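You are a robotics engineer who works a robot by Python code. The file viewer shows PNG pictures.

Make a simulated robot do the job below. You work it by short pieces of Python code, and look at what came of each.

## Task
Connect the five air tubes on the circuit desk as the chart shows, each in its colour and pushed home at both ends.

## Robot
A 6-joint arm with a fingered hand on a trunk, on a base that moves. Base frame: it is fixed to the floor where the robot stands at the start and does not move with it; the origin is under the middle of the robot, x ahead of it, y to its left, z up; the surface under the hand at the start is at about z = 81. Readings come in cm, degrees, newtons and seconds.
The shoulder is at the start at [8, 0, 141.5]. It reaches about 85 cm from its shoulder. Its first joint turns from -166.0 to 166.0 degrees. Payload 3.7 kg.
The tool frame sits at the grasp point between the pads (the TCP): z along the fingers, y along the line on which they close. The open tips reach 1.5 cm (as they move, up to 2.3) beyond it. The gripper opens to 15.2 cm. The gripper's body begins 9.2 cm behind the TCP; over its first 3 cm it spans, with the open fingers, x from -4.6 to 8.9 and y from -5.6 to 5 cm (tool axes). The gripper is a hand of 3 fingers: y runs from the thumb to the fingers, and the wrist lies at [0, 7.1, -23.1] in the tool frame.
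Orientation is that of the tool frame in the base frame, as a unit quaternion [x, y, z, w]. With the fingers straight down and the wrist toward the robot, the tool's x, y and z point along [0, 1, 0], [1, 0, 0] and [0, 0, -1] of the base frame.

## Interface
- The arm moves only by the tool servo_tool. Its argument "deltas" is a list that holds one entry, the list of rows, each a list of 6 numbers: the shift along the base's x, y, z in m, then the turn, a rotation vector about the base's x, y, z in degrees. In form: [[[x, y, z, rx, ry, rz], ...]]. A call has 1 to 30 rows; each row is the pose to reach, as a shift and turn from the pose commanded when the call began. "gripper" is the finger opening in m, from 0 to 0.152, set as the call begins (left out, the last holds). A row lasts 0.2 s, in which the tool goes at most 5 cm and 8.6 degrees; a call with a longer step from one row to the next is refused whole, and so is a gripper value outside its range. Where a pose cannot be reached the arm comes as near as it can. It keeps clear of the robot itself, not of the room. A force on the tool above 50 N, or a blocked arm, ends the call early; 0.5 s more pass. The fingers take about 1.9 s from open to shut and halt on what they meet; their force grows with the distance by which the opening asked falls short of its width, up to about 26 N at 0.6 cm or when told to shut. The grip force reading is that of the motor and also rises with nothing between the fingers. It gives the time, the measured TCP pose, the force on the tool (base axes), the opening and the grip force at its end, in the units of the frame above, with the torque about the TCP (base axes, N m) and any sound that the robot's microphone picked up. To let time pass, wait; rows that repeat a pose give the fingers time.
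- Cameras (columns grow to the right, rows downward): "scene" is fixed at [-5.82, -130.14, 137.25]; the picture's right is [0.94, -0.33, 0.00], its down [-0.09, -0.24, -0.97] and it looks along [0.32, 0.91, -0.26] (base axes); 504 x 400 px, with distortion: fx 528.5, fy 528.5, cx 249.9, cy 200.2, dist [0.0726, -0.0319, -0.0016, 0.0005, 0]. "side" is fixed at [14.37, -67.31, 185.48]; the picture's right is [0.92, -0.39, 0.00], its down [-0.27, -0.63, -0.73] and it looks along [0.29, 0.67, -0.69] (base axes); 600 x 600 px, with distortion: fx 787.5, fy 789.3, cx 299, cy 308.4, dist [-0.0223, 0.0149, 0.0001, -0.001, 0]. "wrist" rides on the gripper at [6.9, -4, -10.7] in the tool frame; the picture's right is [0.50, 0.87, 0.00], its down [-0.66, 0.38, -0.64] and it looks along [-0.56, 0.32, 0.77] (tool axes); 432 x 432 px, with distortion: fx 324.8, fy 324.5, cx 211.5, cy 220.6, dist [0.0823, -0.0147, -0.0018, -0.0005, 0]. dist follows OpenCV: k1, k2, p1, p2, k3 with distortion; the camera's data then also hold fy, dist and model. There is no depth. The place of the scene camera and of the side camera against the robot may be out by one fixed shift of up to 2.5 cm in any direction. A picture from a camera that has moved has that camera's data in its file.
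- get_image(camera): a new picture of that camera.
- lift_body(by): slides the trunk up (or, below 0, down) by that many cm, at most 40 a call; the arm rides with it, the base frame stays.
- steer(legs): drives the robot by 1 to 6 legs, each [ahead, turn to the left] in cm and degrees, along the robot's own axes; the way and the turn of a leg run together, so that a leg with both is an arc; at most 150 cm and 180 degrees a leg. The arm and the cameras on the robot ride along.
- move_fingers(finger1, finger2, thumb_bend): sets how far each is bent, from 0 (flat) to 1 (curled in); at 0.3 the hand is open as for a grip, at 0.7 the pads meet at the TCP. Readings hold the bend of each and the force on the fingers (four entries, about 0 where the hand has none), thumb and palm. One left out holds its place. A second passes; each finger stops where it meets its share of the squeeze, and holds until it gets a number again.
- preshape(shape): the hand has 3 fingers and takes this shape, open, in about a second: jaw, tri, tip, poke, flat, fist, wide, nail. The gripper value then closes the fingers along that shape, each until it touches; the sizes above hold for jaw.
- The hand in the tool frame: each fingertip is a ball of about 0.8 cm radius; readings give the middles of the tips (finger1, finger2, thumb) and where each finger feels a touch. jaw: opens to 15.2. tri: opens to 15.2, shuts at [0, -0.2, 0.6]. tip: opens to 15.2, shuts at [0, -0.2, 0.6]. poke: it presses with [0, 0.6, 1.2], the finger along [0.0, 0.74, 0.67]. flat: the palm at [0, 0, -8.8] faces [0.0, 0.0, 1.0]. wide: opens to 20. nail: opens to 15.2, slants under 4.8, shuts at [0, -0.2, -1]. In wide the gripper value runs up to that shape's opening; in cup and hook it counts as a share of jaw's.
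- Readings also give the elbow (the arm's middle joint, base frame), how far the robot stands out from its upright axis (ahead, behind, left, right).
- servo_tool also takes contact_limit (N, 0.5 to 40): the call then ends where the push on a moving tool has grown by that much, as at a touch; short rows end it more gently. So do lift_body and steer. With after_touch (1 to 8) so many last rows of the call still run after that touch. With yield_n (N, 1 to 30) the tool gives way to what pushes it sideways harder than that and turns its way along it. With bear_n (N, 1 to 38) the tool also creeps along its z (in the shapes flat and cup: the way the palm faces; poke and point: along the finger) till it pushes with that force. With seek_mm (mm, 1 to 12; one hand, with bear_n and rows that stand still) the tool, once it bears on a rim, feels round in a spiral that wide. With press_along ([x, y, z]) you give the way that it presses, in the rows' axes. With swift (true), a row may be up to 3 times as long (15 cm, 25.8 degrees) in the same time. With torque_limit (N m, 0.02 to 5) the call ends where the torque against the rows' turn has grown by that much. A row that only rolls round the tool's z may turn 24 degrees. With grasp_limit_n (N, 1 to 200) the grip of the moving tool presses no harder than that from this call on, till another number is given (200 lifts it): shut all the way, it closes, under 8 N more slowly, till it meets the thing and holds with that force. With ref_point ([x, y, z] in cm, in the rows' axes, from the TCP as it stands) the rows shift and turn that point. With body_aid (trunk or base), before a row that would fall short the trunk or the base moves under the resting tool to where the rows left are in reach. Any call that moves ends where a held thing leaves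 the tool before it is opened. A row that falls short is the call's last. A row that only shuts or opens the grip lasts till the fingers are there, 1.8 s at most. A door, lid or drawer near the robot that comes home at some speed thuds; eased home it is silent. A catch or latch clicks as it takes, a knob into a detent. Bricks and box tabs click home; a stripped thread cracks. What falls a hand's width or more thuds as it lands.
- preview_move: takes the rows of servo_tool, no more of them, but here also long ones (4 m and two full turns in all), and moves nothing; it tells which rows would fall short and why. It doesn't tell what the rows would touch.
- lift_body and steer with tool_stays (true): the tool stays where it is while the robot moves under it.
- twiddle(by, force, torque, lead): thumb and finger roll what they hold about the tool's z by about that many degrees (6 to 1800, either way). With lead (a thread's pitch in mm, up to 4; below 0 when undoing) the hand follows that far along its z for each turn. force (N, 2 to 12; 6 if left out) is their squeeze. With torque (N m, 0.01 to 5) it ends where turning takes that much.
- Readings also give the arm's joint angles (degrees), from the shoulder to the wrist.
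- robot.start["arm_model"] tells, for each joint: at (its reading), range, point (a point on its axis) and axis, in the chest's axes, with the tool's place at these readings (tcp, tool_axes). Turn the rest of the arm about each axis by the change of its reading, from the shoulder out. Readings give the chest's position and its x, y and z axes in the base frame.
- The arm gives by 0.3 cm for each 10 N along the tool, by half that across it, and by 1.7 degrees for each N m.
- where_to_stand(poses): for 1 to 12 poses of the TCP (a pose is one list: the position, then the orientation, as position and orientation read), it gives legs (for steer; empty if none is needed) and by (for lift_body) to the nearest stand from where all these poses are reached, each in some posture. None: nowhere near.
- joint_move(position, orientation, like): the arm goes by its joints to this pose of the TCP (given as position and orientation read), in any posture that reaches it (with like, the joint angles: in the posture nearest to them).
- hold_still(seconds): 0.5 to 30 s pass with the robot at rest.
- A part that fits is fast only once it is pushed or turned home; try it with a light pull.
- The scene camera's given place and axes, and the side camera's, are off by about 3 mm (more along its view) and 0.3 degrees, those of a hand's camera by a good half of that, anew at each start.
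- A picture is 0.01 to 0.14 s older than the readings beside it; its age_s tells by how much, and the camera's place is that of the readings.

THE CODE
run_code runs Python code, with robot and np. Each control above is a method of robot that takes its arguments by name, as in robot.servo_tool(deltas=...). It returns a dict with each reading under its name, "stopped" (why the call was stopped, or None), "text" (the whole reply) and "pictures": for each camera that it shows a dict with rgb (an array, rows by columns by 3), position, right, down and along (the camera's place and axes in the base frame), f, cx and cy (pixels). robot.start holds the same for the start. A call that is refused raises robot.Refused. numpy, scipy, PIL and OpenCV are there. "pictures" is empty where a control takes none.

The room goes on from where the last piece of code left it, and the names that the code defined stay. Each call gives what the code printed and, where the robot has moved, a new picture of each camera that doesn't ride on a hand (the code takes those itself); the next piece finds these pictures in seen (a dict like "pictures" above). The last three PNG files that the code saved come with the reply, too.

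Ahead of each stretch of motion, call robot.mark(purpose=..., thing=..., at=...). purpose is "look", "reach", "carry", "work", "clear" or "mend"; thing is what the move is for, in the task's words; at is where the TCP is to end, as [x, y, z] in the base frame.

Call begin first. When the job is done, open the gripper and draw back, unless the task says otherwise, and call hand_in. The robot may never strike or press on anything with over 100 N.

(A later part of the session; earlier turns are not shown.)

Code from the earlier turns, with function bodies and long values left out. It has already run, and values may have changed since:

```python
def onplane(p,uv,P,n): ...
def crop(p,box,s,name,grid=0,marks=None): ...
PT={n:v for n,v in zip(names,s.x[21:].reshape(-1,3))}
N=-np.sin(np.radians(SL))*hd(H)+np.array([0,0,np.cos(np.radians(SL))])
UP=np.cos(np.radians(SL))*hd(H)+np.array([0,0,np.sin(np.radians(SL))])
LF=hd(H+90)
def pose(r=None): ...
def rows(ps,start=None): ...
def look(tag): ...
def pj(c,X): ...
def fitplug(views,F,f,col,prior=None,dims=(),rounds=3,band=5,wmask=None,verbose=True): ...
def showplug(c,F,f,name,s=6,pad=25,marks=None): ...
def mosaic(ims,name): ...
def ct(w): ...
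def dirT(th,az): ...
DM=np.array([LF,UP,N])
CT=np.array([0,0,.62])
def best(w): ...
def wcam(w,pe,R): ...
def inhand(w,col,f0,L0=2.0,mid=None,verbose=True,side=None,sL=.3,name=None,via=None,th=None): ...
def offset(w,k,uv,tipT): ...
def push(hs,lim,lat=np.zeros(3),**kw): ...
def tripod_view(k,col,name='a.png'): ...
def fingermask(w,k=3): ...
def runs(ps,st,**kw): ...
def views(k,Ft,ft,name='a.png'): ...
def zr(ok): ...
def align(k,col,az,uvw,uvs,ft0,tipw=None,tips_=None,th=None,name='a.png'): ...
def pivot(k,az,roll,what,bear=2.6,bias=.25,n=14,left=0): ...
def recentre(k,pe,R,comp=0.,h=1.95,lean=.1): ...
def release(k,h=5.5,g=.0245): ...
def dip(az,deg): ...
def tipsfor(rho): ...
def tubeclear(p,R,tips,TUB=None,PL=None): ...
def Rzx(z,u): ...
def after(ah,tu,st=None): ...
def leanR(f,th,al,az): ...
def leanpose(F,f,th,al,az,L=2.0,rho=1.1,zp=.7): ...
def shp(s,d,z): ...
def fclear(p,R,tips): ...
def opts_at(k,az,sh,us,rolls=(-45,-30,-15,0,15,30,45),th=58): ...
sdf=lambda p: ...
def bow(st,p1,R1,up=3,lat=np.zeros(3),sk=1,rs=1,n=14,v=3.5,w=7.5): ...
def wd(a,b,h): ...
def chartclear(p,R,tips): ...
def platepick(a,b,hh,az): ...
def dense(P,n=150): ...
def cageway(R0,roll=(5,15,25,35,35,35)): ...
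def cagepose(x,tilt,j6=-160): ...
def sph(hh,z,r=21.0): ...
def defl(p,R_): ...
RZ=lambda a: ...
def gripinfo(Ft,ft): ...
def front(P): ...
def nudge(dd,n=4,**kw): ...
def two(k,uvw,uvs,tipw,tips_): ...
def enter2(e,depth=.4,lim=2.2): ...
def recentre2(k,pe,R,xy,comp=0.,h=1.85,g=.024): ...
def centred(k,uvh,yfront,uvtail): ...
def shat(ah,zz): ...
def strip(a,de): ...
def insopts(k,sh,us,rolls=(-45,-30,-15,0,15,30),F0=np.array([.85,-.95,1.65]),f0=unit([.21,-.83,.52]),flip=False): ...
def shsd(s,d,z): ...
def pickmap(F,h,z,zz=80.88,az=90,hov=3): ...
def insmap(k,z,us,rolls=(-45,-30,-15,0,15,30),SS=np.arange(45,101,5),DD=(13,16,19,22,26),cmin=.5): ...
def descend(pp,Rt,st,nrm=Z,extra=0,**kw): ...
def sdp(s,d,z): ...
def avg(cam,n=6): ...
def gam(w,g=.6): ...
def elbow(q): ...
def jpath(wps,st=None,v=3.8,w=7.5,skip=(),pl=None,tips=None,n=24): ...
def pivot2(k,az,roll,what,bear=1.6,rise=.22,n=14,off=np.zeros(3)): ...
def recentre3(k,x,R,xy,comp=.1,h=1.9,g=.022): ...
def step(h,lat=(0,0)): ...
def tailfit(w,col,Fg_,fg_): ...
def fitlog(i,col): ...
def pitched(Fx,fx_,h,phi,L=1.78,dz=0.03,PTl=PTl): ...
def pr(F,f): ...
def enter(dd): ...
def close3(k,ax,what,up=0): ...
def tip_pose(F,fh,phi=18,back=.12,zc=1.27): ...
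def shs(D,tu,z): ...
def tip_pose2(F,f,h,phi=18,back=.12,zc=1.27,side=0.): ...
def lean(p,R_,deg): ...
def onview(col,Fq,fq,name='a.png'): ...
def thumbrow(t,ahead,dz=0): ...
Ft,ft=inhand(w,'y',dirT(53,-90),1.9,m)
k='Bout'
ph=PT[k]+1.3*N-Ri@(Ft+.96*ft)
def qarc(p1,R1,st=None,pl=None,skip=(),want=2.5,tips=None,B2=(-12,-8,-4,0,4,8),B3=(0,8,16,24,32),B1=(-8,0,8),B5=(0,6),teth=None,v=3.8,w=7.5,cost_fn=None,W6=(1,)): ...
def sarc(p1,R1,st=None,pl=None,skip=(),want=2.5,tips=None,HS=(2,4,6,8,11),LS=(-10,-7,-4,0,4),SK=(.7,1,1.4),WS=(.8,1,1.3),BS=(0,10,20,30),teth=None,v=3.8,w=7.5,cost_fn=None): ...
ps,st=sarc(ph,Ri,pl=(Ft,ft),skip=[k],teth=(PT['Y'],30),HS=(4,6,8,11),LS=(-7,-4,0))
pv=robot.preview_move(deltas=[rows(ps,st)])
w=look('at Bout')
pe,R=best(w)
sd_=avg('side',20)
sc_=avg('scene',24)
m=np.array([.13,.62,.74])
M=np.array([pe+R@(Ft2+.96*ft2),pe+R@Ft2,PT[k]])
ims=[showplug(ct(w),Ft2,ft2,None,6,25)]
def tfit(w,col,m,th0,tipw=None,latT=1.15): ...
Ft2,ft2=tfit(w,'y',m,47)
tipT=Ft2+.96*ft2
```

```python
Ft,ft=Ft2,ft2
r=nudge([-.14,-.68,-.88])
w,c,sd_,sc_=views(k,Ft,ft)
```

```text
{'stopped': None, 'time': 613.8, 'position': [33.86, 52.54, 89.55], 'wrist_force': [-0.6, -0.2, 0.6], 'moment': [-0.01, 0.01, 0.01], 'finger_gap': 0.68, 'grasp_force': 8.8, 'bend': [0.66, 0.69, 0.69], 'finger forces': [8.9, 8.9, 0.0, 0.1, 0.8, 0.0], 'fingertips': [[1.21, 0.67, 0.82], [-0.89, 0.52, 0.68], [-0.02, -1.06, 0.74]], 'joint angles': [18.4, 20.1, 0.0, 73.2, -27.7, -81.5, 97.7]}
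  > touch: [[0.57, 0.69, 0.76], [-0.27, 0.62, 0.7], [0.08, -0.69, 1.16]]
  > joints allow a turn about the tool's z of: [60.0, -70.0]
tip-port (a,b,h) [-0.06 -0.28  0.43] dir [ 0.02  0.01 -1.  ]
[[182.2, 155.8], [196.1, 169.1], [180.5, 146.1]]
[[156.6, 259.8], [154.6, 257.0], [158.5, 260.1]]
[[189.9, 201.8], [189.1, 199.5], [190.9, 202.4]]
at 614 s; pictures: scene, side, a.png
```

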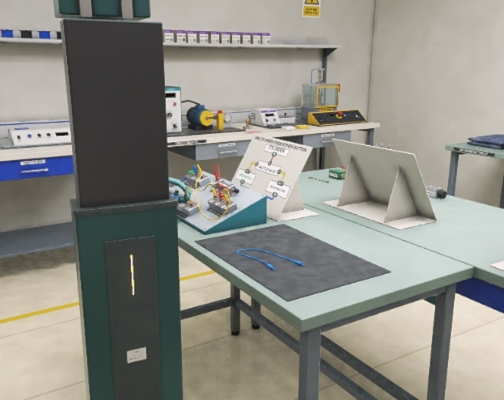

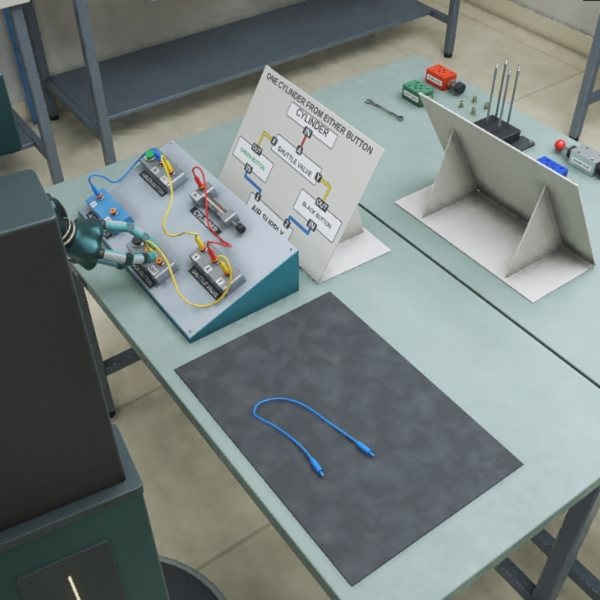

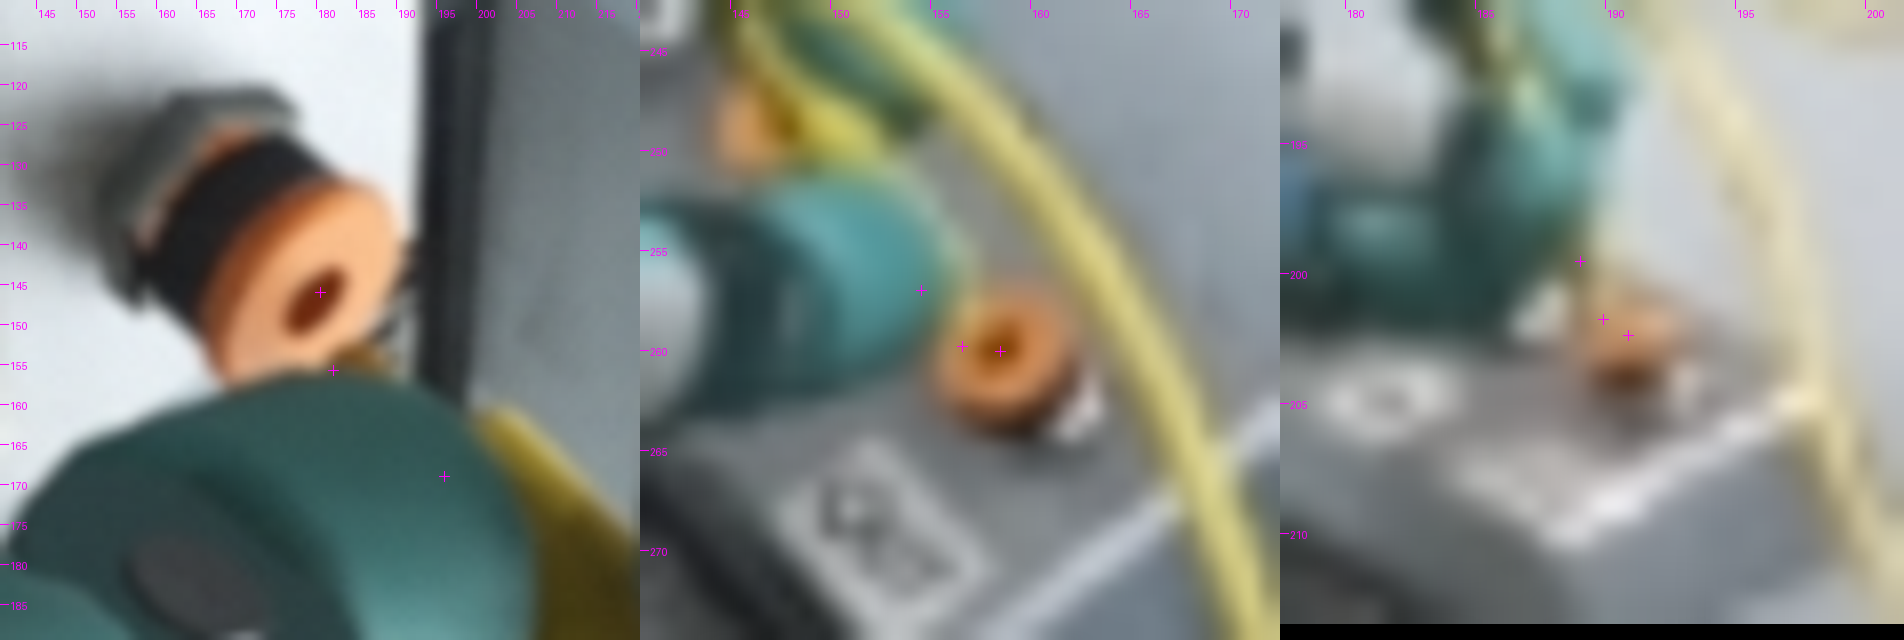

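```python
sd_=avg('side',24);tipT=Ft+.96*ft
e0,x,R=offset(w,k,np.array([179.8,147.0]),tipT)
cw=wcam(w,x,R)
for h in (.35,.45,.55,.65):
    X=onplane(cw,np.array([182.5,156.3]),PT[k]+h*N,N);print(h,(X-PT[k])@DM.T,pj(sd_,X))
a=sd_['rgb'].astype(float);yy=np.clip((np.minimum(a[...,0],a[...,1])-a[...,2])*3,0,255);q=dict(sd_);q['rgb']=np.dstack([yy]*3).astype(np.uint8)
mosaic([crop(sd_,(150,250,166,266),40,None,1),crop(q,(150,250,166,266),40,None,1)],'a.png')
```

```text
tip-port [-0.04 -0.24  0.43] (readings only [-0.06 -0.28  0.43] )
0.35 [-0.23 -0.15  0.35] [[157.78 260.09]]
0.45 [-0.06 -0.23  0.45] [[156.82 259.63]]
0.55 [ 0.1  -0.32  0.55] [[155.85 259.18]]
0.65 [ 0.27 -0.41  0.65] [[154.89 258.72]]
at 614 s; pictures: a.png
```

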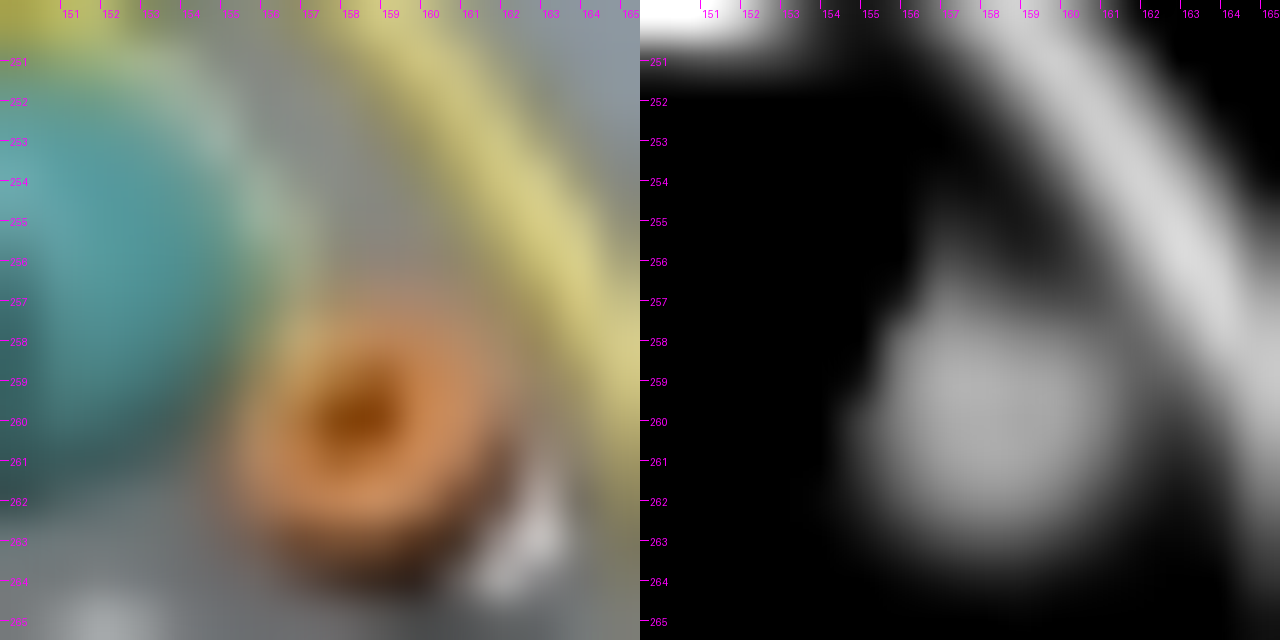

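```python
r=nudge([-.02,.27,-.2])
w,c,sd_,sc_=views(k,Ft,ft)
```

```text
{'stopped': None, 'time': 614.9, 'position': [34.21, 52.7, 89.35], 'wrist_force': [-0.2, -0.3, 1.1], 'moment': [-0.02, -0.01, 0.02], 'finger_gap': 0.68, 'grasp_force': 9.5, 'bend': [0.66, 0.69, 0.69], 'finger forces': [8.9, 9.0, 0.1, 0.0, 0.8, 0.0], 'fingertips': [[1.21, 0.67, 0.82], [-0.89, 0.52, 0.68], [-0.02, -1.06, 0.74]], 'joint angles': [18.9, 20.4, 0.0, 72.4, -27.6, -80.9, 97.5]}
  > touch: [[0.65, 0.71, 0.64], [-0.29, 0.62, 0.7], [0.05, -0.65, 1.21]]
  > joints allow a turn about the tool's z of: [60.0, -70.0]
tip-port (a,b,h) [-0.01 -0.    0.16] dir [ 0.02  0.01 -1.  ]
[[182.2, 155.8], [196.1, 169.1], [179.9, 153.5]]
[[158.2, 259.6], [156.2, 256.8], [158.5, 260.1]]
[[190.8, 202.0], [189.9, 199.8], [190.9, 202.4]]
at 615 s; pictures: scene, side, a.png
```

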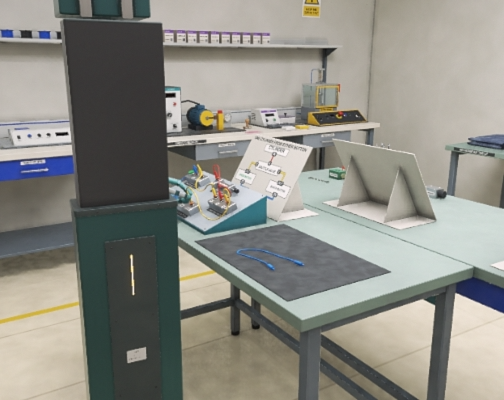

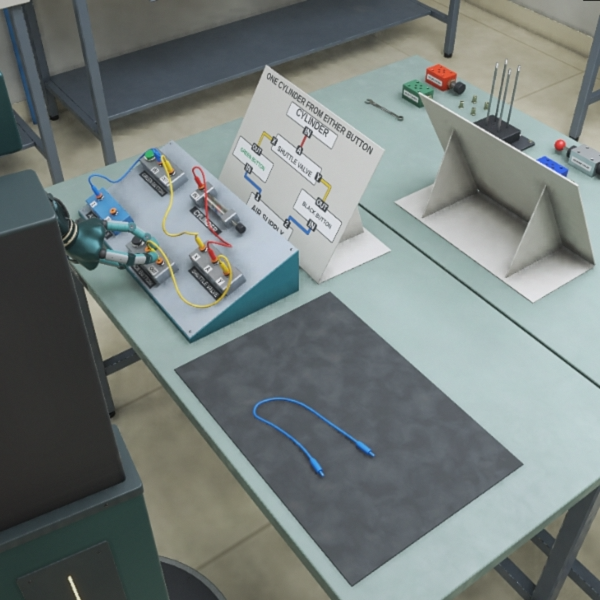

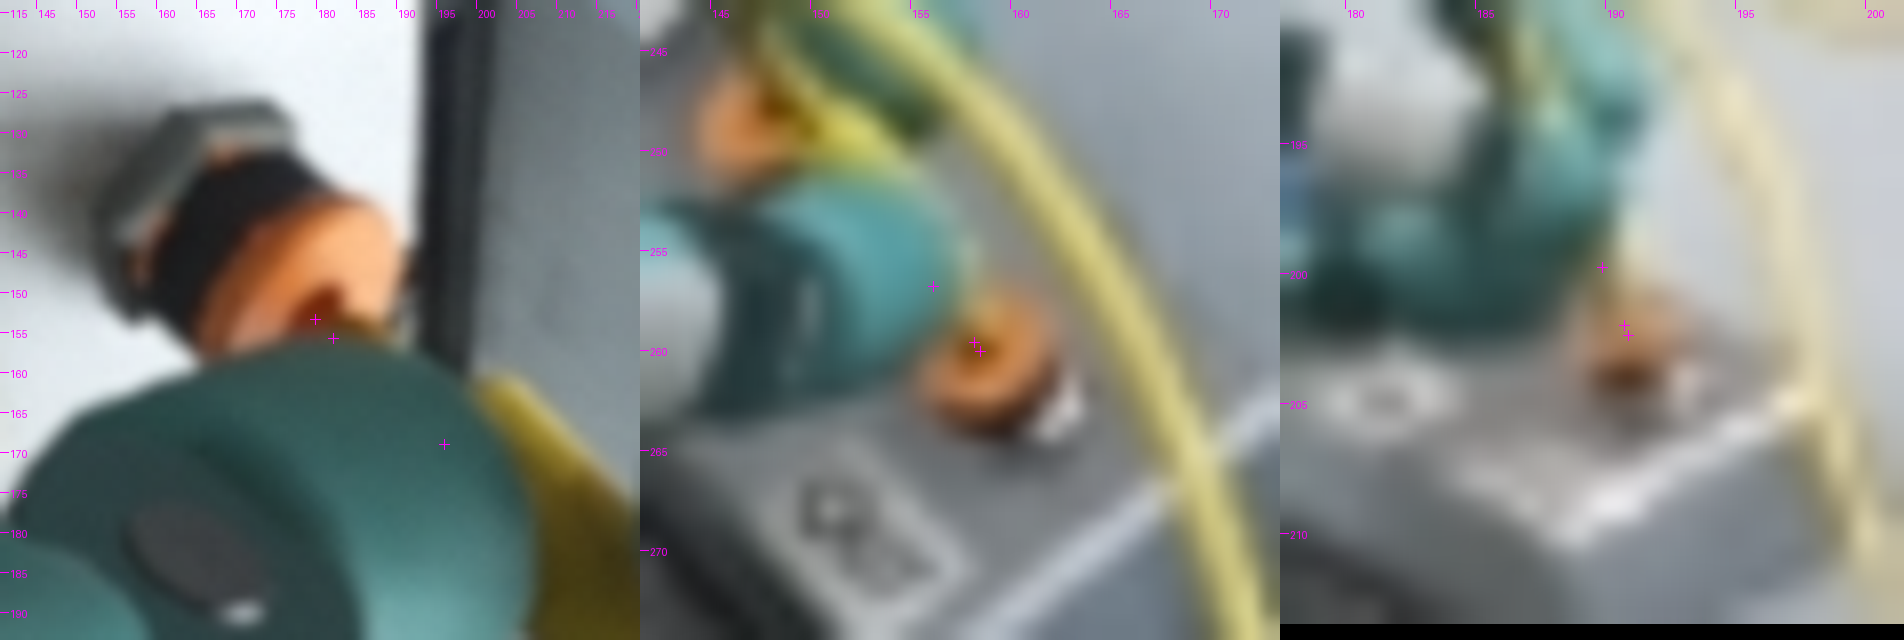

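```python
robot.mark(purpose='work',thing='yellow plug into BLACK BUTTON OUT',at=(pose()[0]-.7*N).tolist())
f=enter([0,0,-.44])
w,c,sd_,sc_=views(k,Ft,ft)
```

```text
{'stopped': None, 'time': 616.4, 'position': [34.33, 52.6, 88.98], 'wrist_force': [-2.6, -1.1, 2.9], 'moment': [-0.03, -0.04, 0.02], 'finger_gap': 0.69, 'grasp_force': 9.6, 'bend': [0.66, 0.69, 0.69], 'finger forces': [8.7, 9.0, 0.0, 0.1, 1.5, 0.0], 'fingertips': [[1.21, 0.67, 0.82], [-0.89, 0.52, 0.68], [-0.02, -1.09, 0.6]], 'joint angles': [19.0, 20.6, 0.0, 71.1, -27.8, -79.8, 97.9]}
  > mean force: [-1.5, -0.53, 3.09]
  > touch: [[0.69, 0.67, 0.69], [-0.34, 0.6, 0.73], [0.02, -0.74, 1.18]]
  > joints allow a turn about the tool's z of: [60.0, -60.0]
force [-0.18 -0.43  3.44]
tip-port (a,b,h) [-0.15 -0.03 -0.24] dir [ 0.02  0.02 -1.  ]
[[182.2, 155.8], [196.1, 169.1], [186.2, 156.4]]
[[159.3, 261.3], [157.2, 258.5], [158.5, 260.1]]
[[191.2, 203.1], [190.3, 200.9], [190.9, 202.4]]
at 616 s; pictures: scene, side, a.png
```

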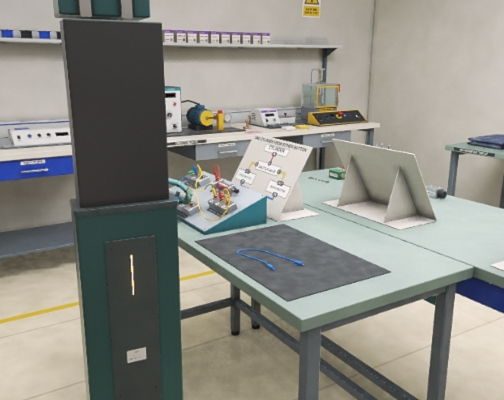

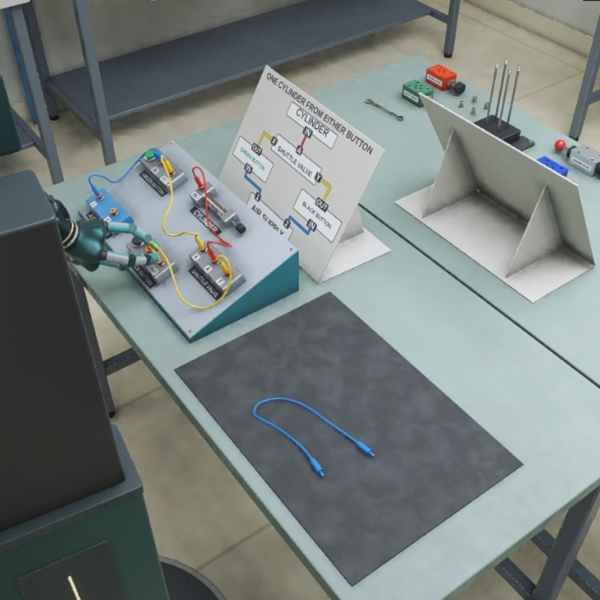

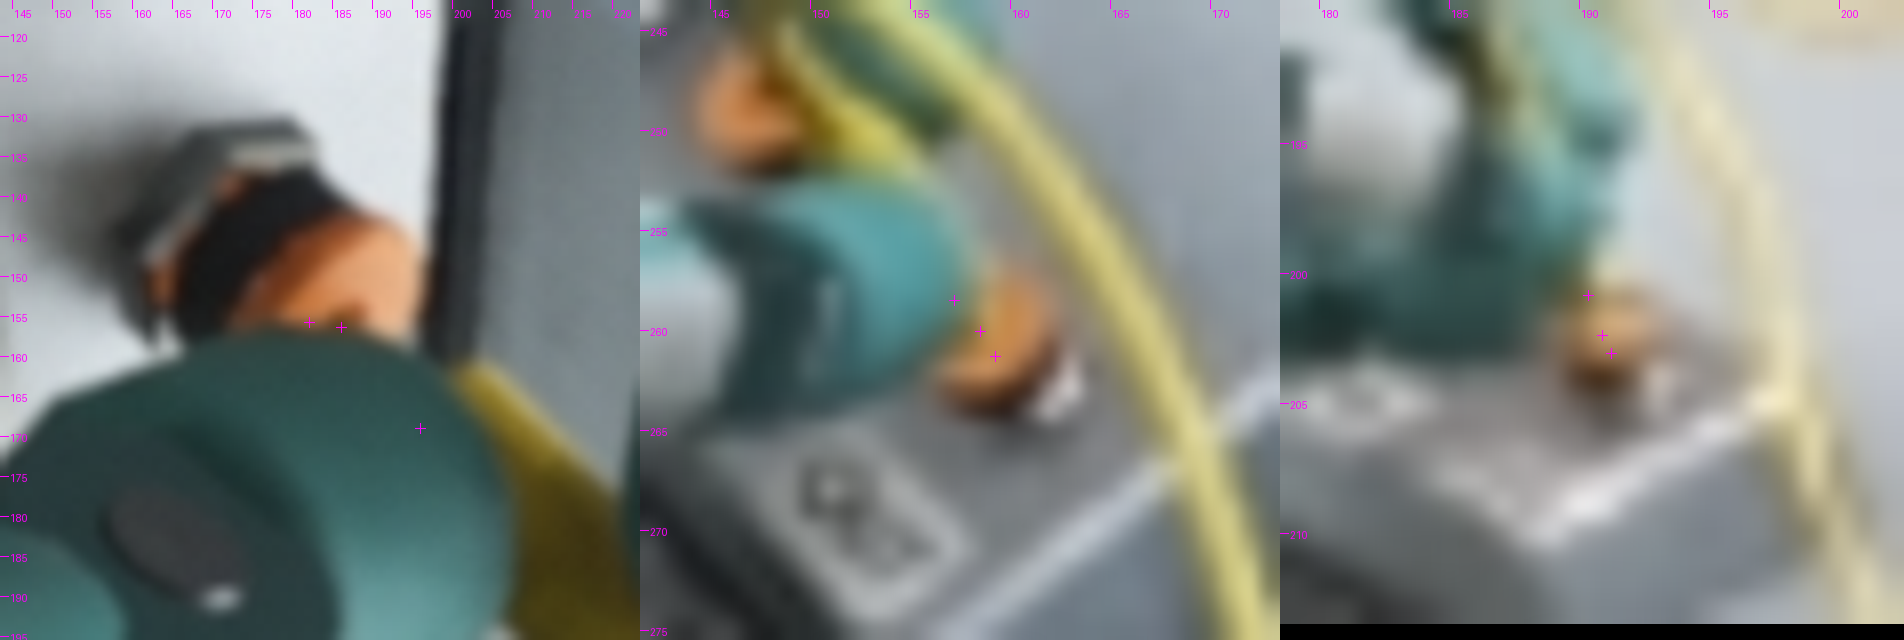

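```python
f=step(-.24,(.05,0))
w,c,sd_,sc_=views(k,Ft,ft)
```

```text
{'stopped': None, 'time': 617.5, 'position': [34.43, 52.58, 88.88], 'wrist_force': [-3.1, -1.0, 6.1], 'moment': [0.03, -0.04, -0.02], 'finger_gap': 0.68, 'grasp_force': 9.3, 'bend': [0.66, 0.69, 0.69], 'finger forces': [8.6, 8.9, 0.0, 0.1, 1.1, 0.0], 'fingertips': [[1.21, 0.67, 0.82], [-0.89, 0.52, 0.68], [-0.02, -1.09, 0.6]], 'joint angles': [19.0, 20.8, 0.0, 70.4, -27.9, -79.4, 98.2]}
  > mean force: [-2.63, -1.03, 5.21]
  > touch: [[0.67, 0.71, 0.59], [-0.31, 0.65, 0.72], [0.12, -0.68, 1.21]]
  > joints allow a turn about the tool's z of: [60.0, -60.0]
force [-0.41 -0.84  5.85]
tip-port (a,b,h) [-0.06 -0.01 -0.37] dir [ 0.02  0.02 -1.  ]
[[182.2, 155.8], [196.1, 169.1], [187.8, 159.7]]
[[159.4, 261.4], [157.4, 258.6], [158.5, 260.1]]
[[191.3, 203.3], [190.4, 201.1], [190.9, 202.4]]
at 618 s; pictures: scene, side, a.png
```

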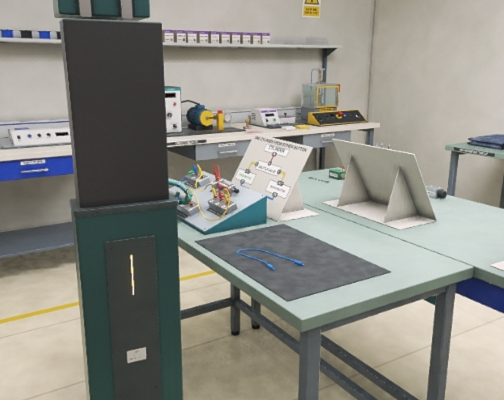

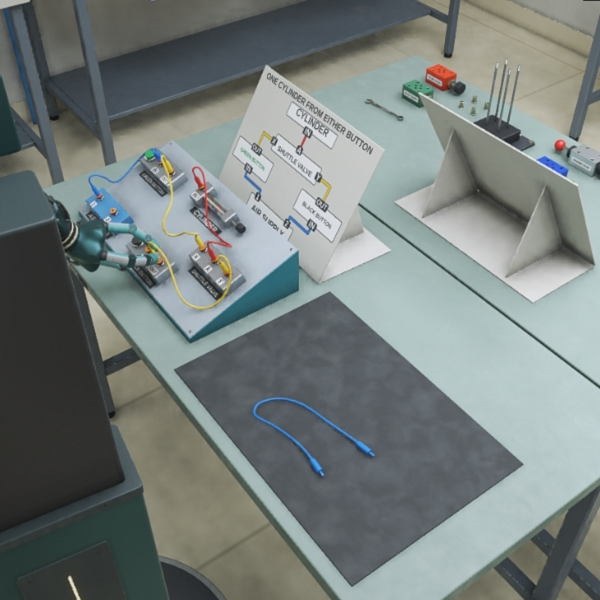

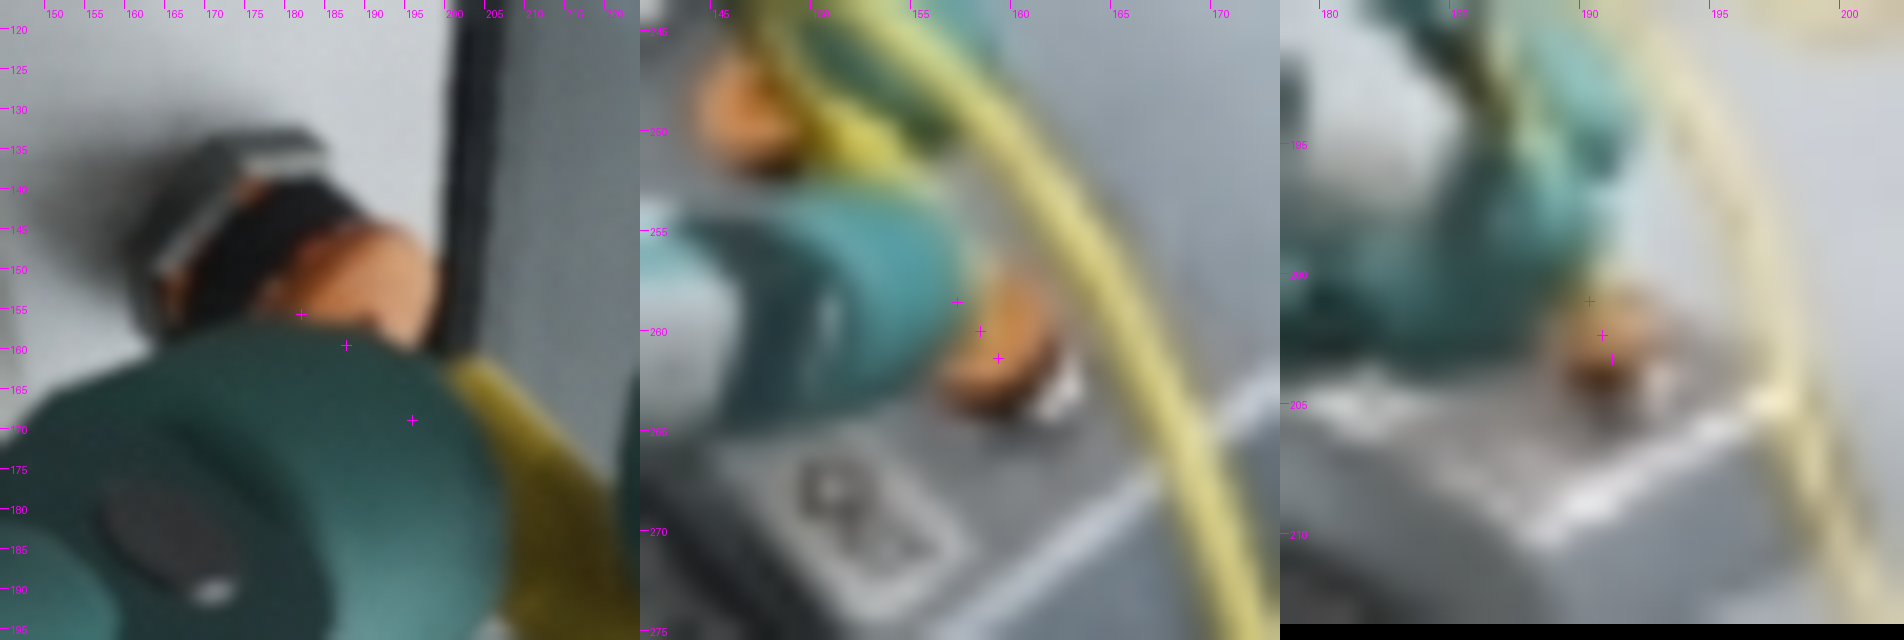

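```python
what='yellow plug into BLACK BUTTON OUT'
w,c,pe,R=pivot2(k,90,-30,what,bear=2.0,rise=.15)
crop(gam(w,.7),(175,145,255,245),8,'b.png',5)
```

```text
pinch-port [-0.01 -0.08  2.57] [0.17 0.64 0.7 ]
rows 15 worst 0.0 maxstep 5.0 min [ 19.  20.  70. -28. -89.  97.] max [ 44.  22.  90.  27. -79. 100.] end [ 44.  20.  90.  27. -87. 100.]
[(np.float64(1.2538686652958344), 'box2'), (np.float64(1.284427250222892), 'box2')]
{'stopped': None, 'time': 620.9, 'position': [34.7, 52.82, 89.48], 'wrist_force': [1.1, -0.3, 2.2], 'moment': [-0.02, -0.07, -0.01], 'finger_gap': 0.83, 'grasp_force': 9.1, 'bend': [0.66, 0.69, 0.68], 'finger forces': [9.8, 8.5, 0.1, 0.0, 0.1, 0.0], 'fingertips': [[1.25, 0.7, 0.76], [-0.87, 0.5, 0.62], [-0.07, -1.2, 0.59]], 'joint angles': [44.1, 20.2, 0.0, 89.8, 27.6, -86.9, 99.8]}
  > touch: [[0.62, 0.7, 0.8], [-0.34, 0.55, 0.62], -]
  > joints allow a turn about the tool's z of: [60.0, -50.0]
force [-0.54  1.7   1.72]
centre-port [ 0.44 -0.46  2.43] z [ 0. -0. -1.]
port axis in tool [0.24 0.6  3.05]
at 621 s; pictures: scene, side, a.png, b.png
```

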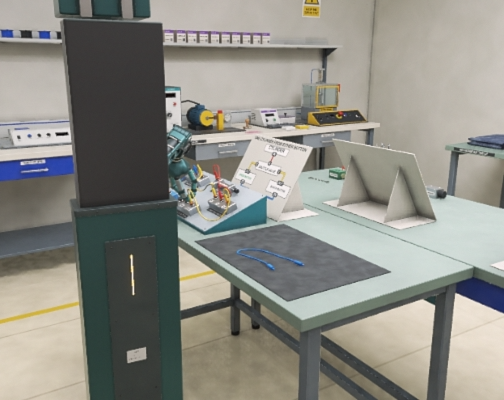

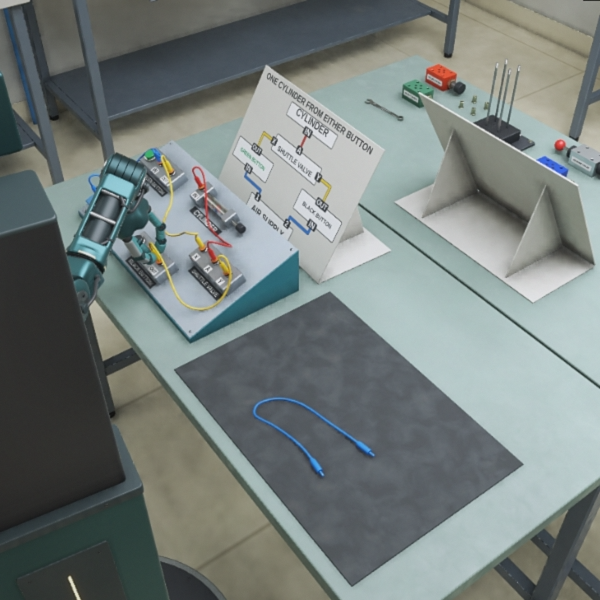

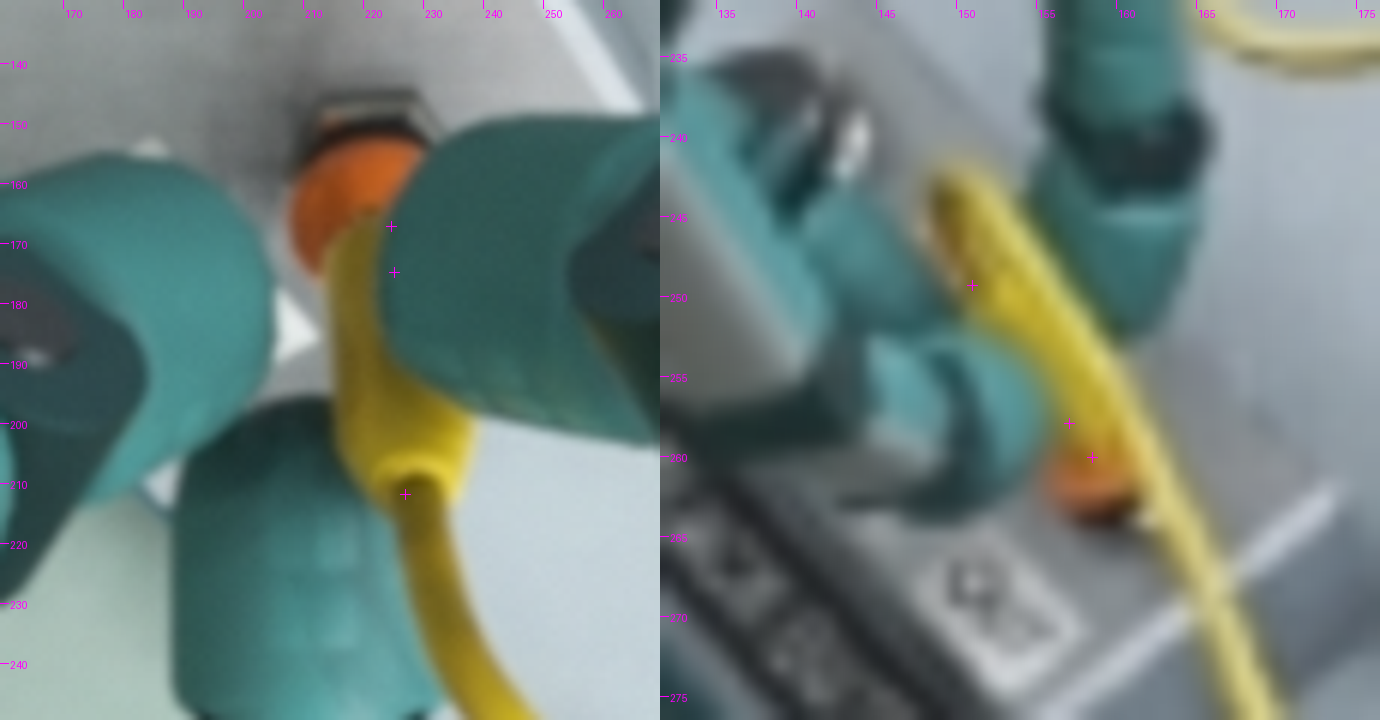

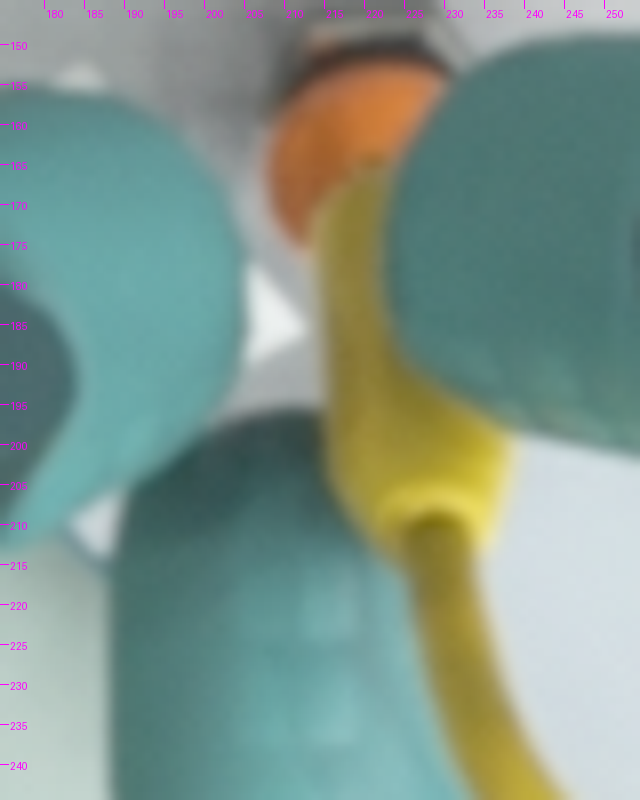

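```python
e_,x,R=offset(w,k,np.array([221.9,167.0]),np.zeros(3));a=R.T@(PT[k]-x);print(a)
w,c,pe,R=recentre3(k,x,R,(a[0],a[1]),comp=.1,h=2.0)
```

```text
tip-port [ 0.36 -0.35  3.06] (readings only [ 0.44 -0.46  3.05] )
[0.17 0.48 3.06]
{'stopped': None, 'time': 623.2, 'position': [35.06, 52.64, 89.26], 'wrist_force': [0.8, 0.0, 0.0], 'moment': [-0.01, 0.0, 0.03], 'finger_gap': 2.22, 'grasp_force': 0.1, 'bend': [0.64, 0.64, 0.64], 'finger forces': [0.1, 0.0, 0.0, 0.1, 0.0, 0.1], 'fingertips': [[1.8, 1.05, 0.63], [-1.73, 1.07, 0.61], [-0.02, -2.03, 0.61]], 'joint angles': [44.9, 20.3, 0.0, 89.0, 28.1, -86.7, 98.9]}
  > joints allow a turn about the tool's z of: [60.0, -50.0]
centre-port [ 0.14 -0.18  2.06] z [ 0.   -0.01 -1.  ]
at 623 s; pictures: scene, side, a.png, b.png
```

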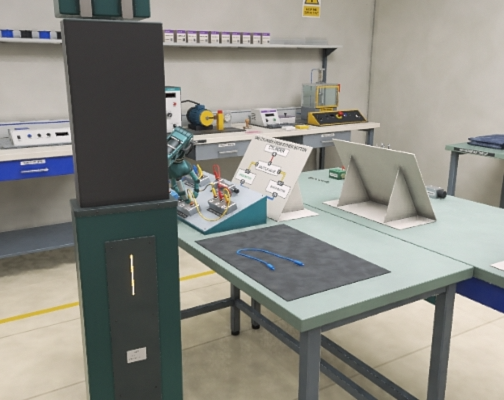

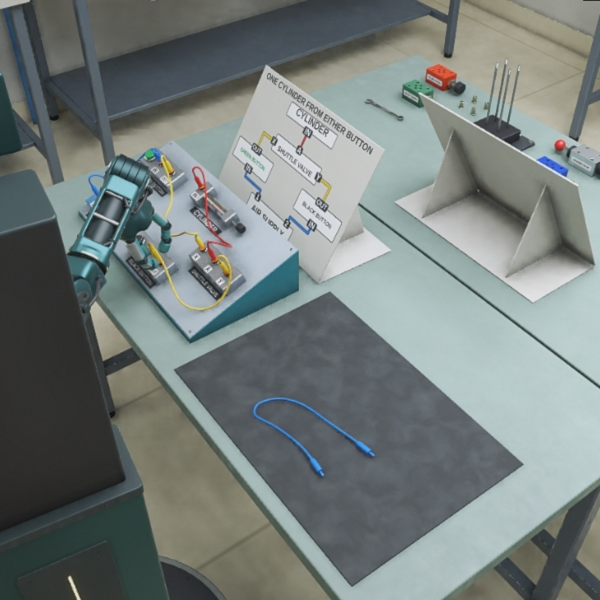

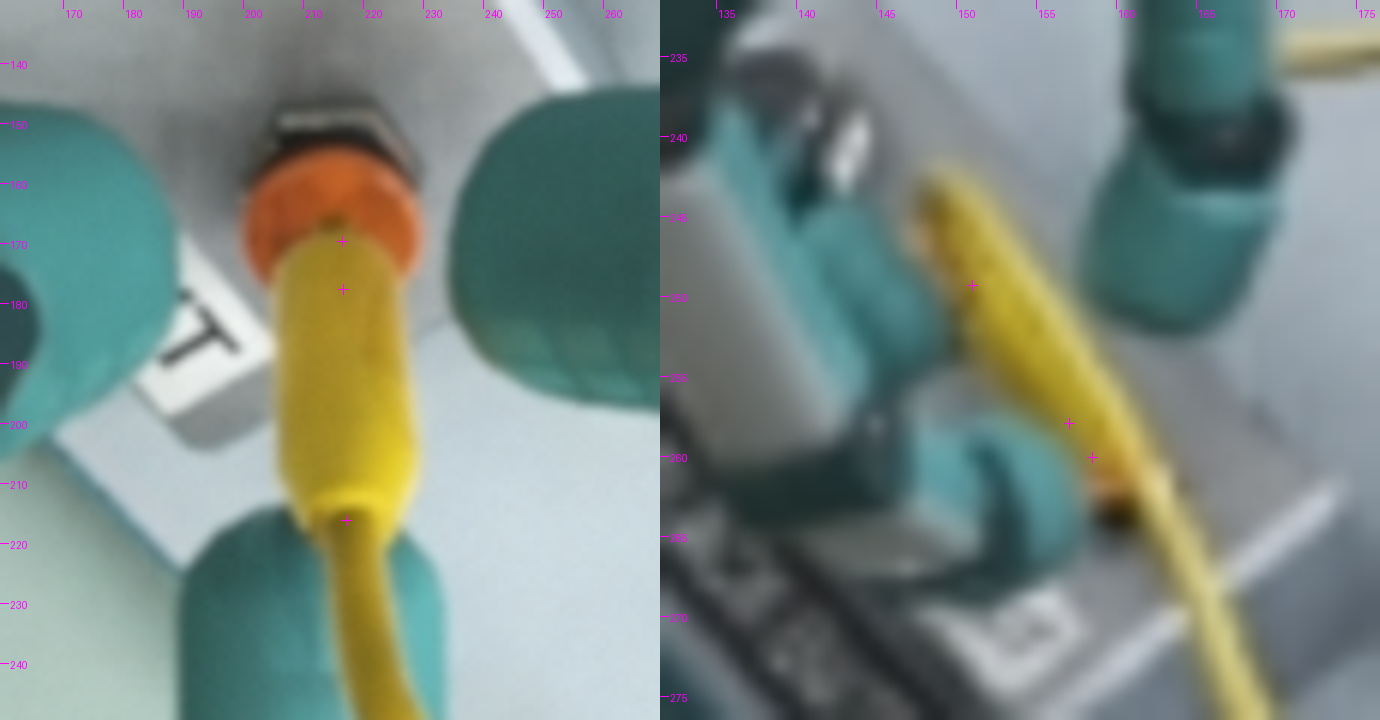

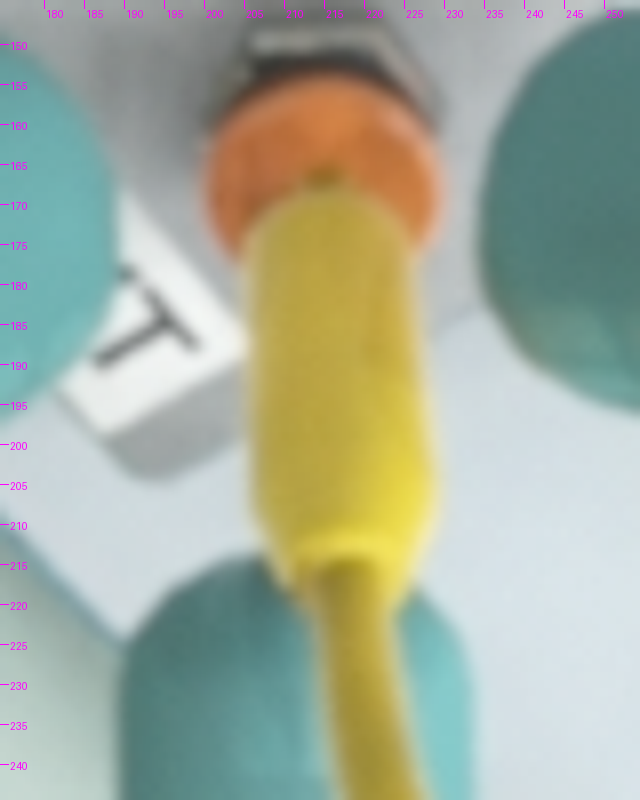

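```python
ax=centred(k,np.array([214.8,168.8]),167.4,np.array([217.6,217.3]))
r=close3(k,ax,what,up=0)
w,c,pe,R=tripod_view(k,None)
```

```text
gap 0.58 tilt 4.0 axis at tips [0.02 0.22 0.62] port [0.11 0.11 2.67] [ 0.14 -0.   -0.04 -0.33]
{'stopped': None, 'time': 624.5, 'position': [35.15, 52.44, 89.25], 'wrist_force': [0.2, 0.7, -1.0], 'moment': [0.01, 0.0, 0.0], 'finger_gap': 0.38, 'grasp_force': 18.3, 'bend': [0.69, 0.69, 0.69], 'finger forces': [17.5, 16.7, 0.1, 0.1, 18.2, 0.0], 'fingertips': [[0.95, 0.46, 0.69], [-0.84, 0.51, 0.58], [0.0, -0.87, 0.62]], 'joint angles': [45.2, 20.2, 0.0, 89.0, 28.2, -86.8, 98.6]}
  > mean force: [0.07, -0.03, 0.99]
  > touch: [[0.52, 0.27, 0.66], [-0.4, 0.24, 0.6], [0.01, -0.33, 0.61]]
  > joints allow a turn about the tool's z of: [60.0, -50.0]
[ 0.64 -0.01 -1.06]
centre-port [ 0.   -0.15  1.93] z [ 0.   -0.01 -1.  ]
at 624 s; pictures: scene, side, a.png
```

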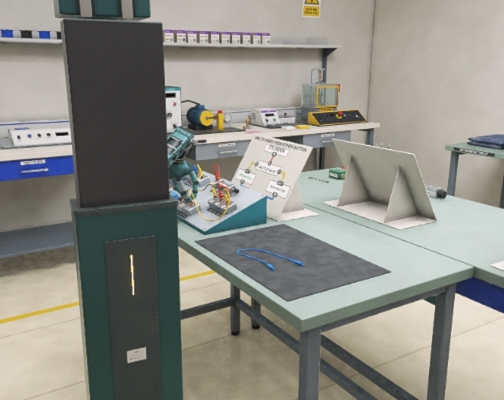

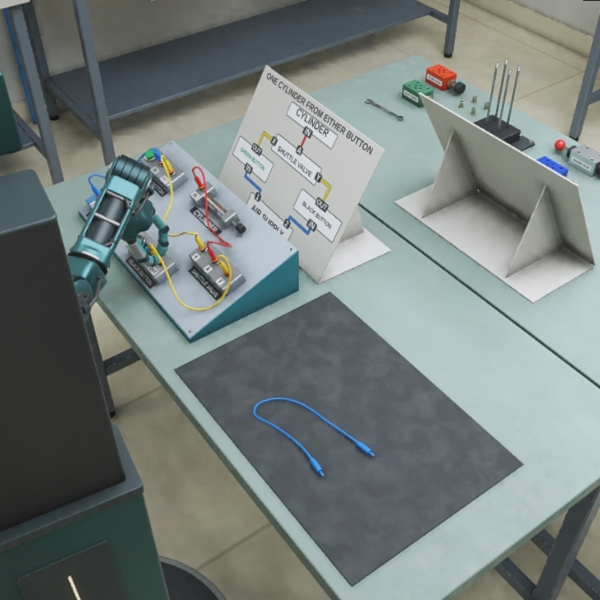

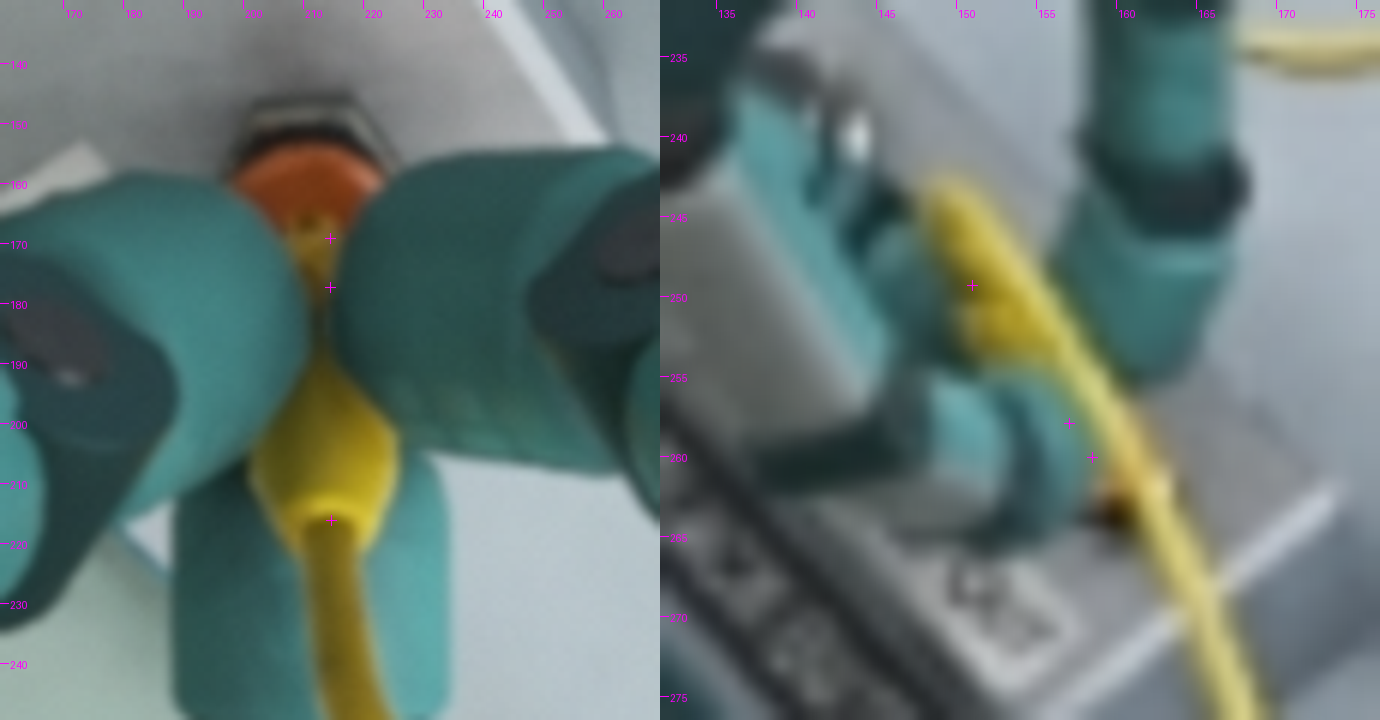

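```python
e_,x,R=offset(w,k,np.array([211.2,167.8]),CT)
lat=-(e_[0]*LF+e_[1]*UP)*.6;print(lat)
r=push([-.05,-.3,-.7,-1.1,-1.5,-1.8,-2,-2],26,lat)
print(np.array(r['wrist_force'])@DM.T, [l for l in r['text'].split('\n') if 'sound' in l or 'heard' in l])
w,c,pe,R=tripod_view(k,None)
```

```text
tip-port [-0.14 -0.05  1.96] (readings only [ 0.   -0.15  1.93] )
[0.01 0.09 0.01]
{'stopped': None, 'time': 626.2, 'position': [35.66, 52.73, 88.58], 'wrist_force': [-8.6, -2.5, 19.9], 'moment': [-0.04, -0.05, -0.04], 'finger_gap': 0.52, 'grasp_force': 26.0, 'bend': [0.69, 0.7, 0.69], 'finger forces': [28.7, 28.9, 0.1, 0.0, 29.3, 0.0], 'fingertips': [[0.9, 0.44, 0.63], [-0.95, 0.5, 0.54], [0.06, -0.9, 0.51]], 'joint angles': [45.4, 20.8, 0.0, 85.8, 28.5, -84.2, 96.9]}
  > touch: [[0.49, 0.37, 0.57], [-0.43, 0.35, 0.5], [0.09, -0.4, 0.53]]
  > joints allow a turn about the tool's z of: [60.0, -70.0]
  > heard: snap
[-0.5  -1.6  21.76] ['heard: snap']
centre-port [0.17 0.1  1.18] z [ 0.01  0.   -1.  ]
at 626 s; pictures: scene, side, a.png
```

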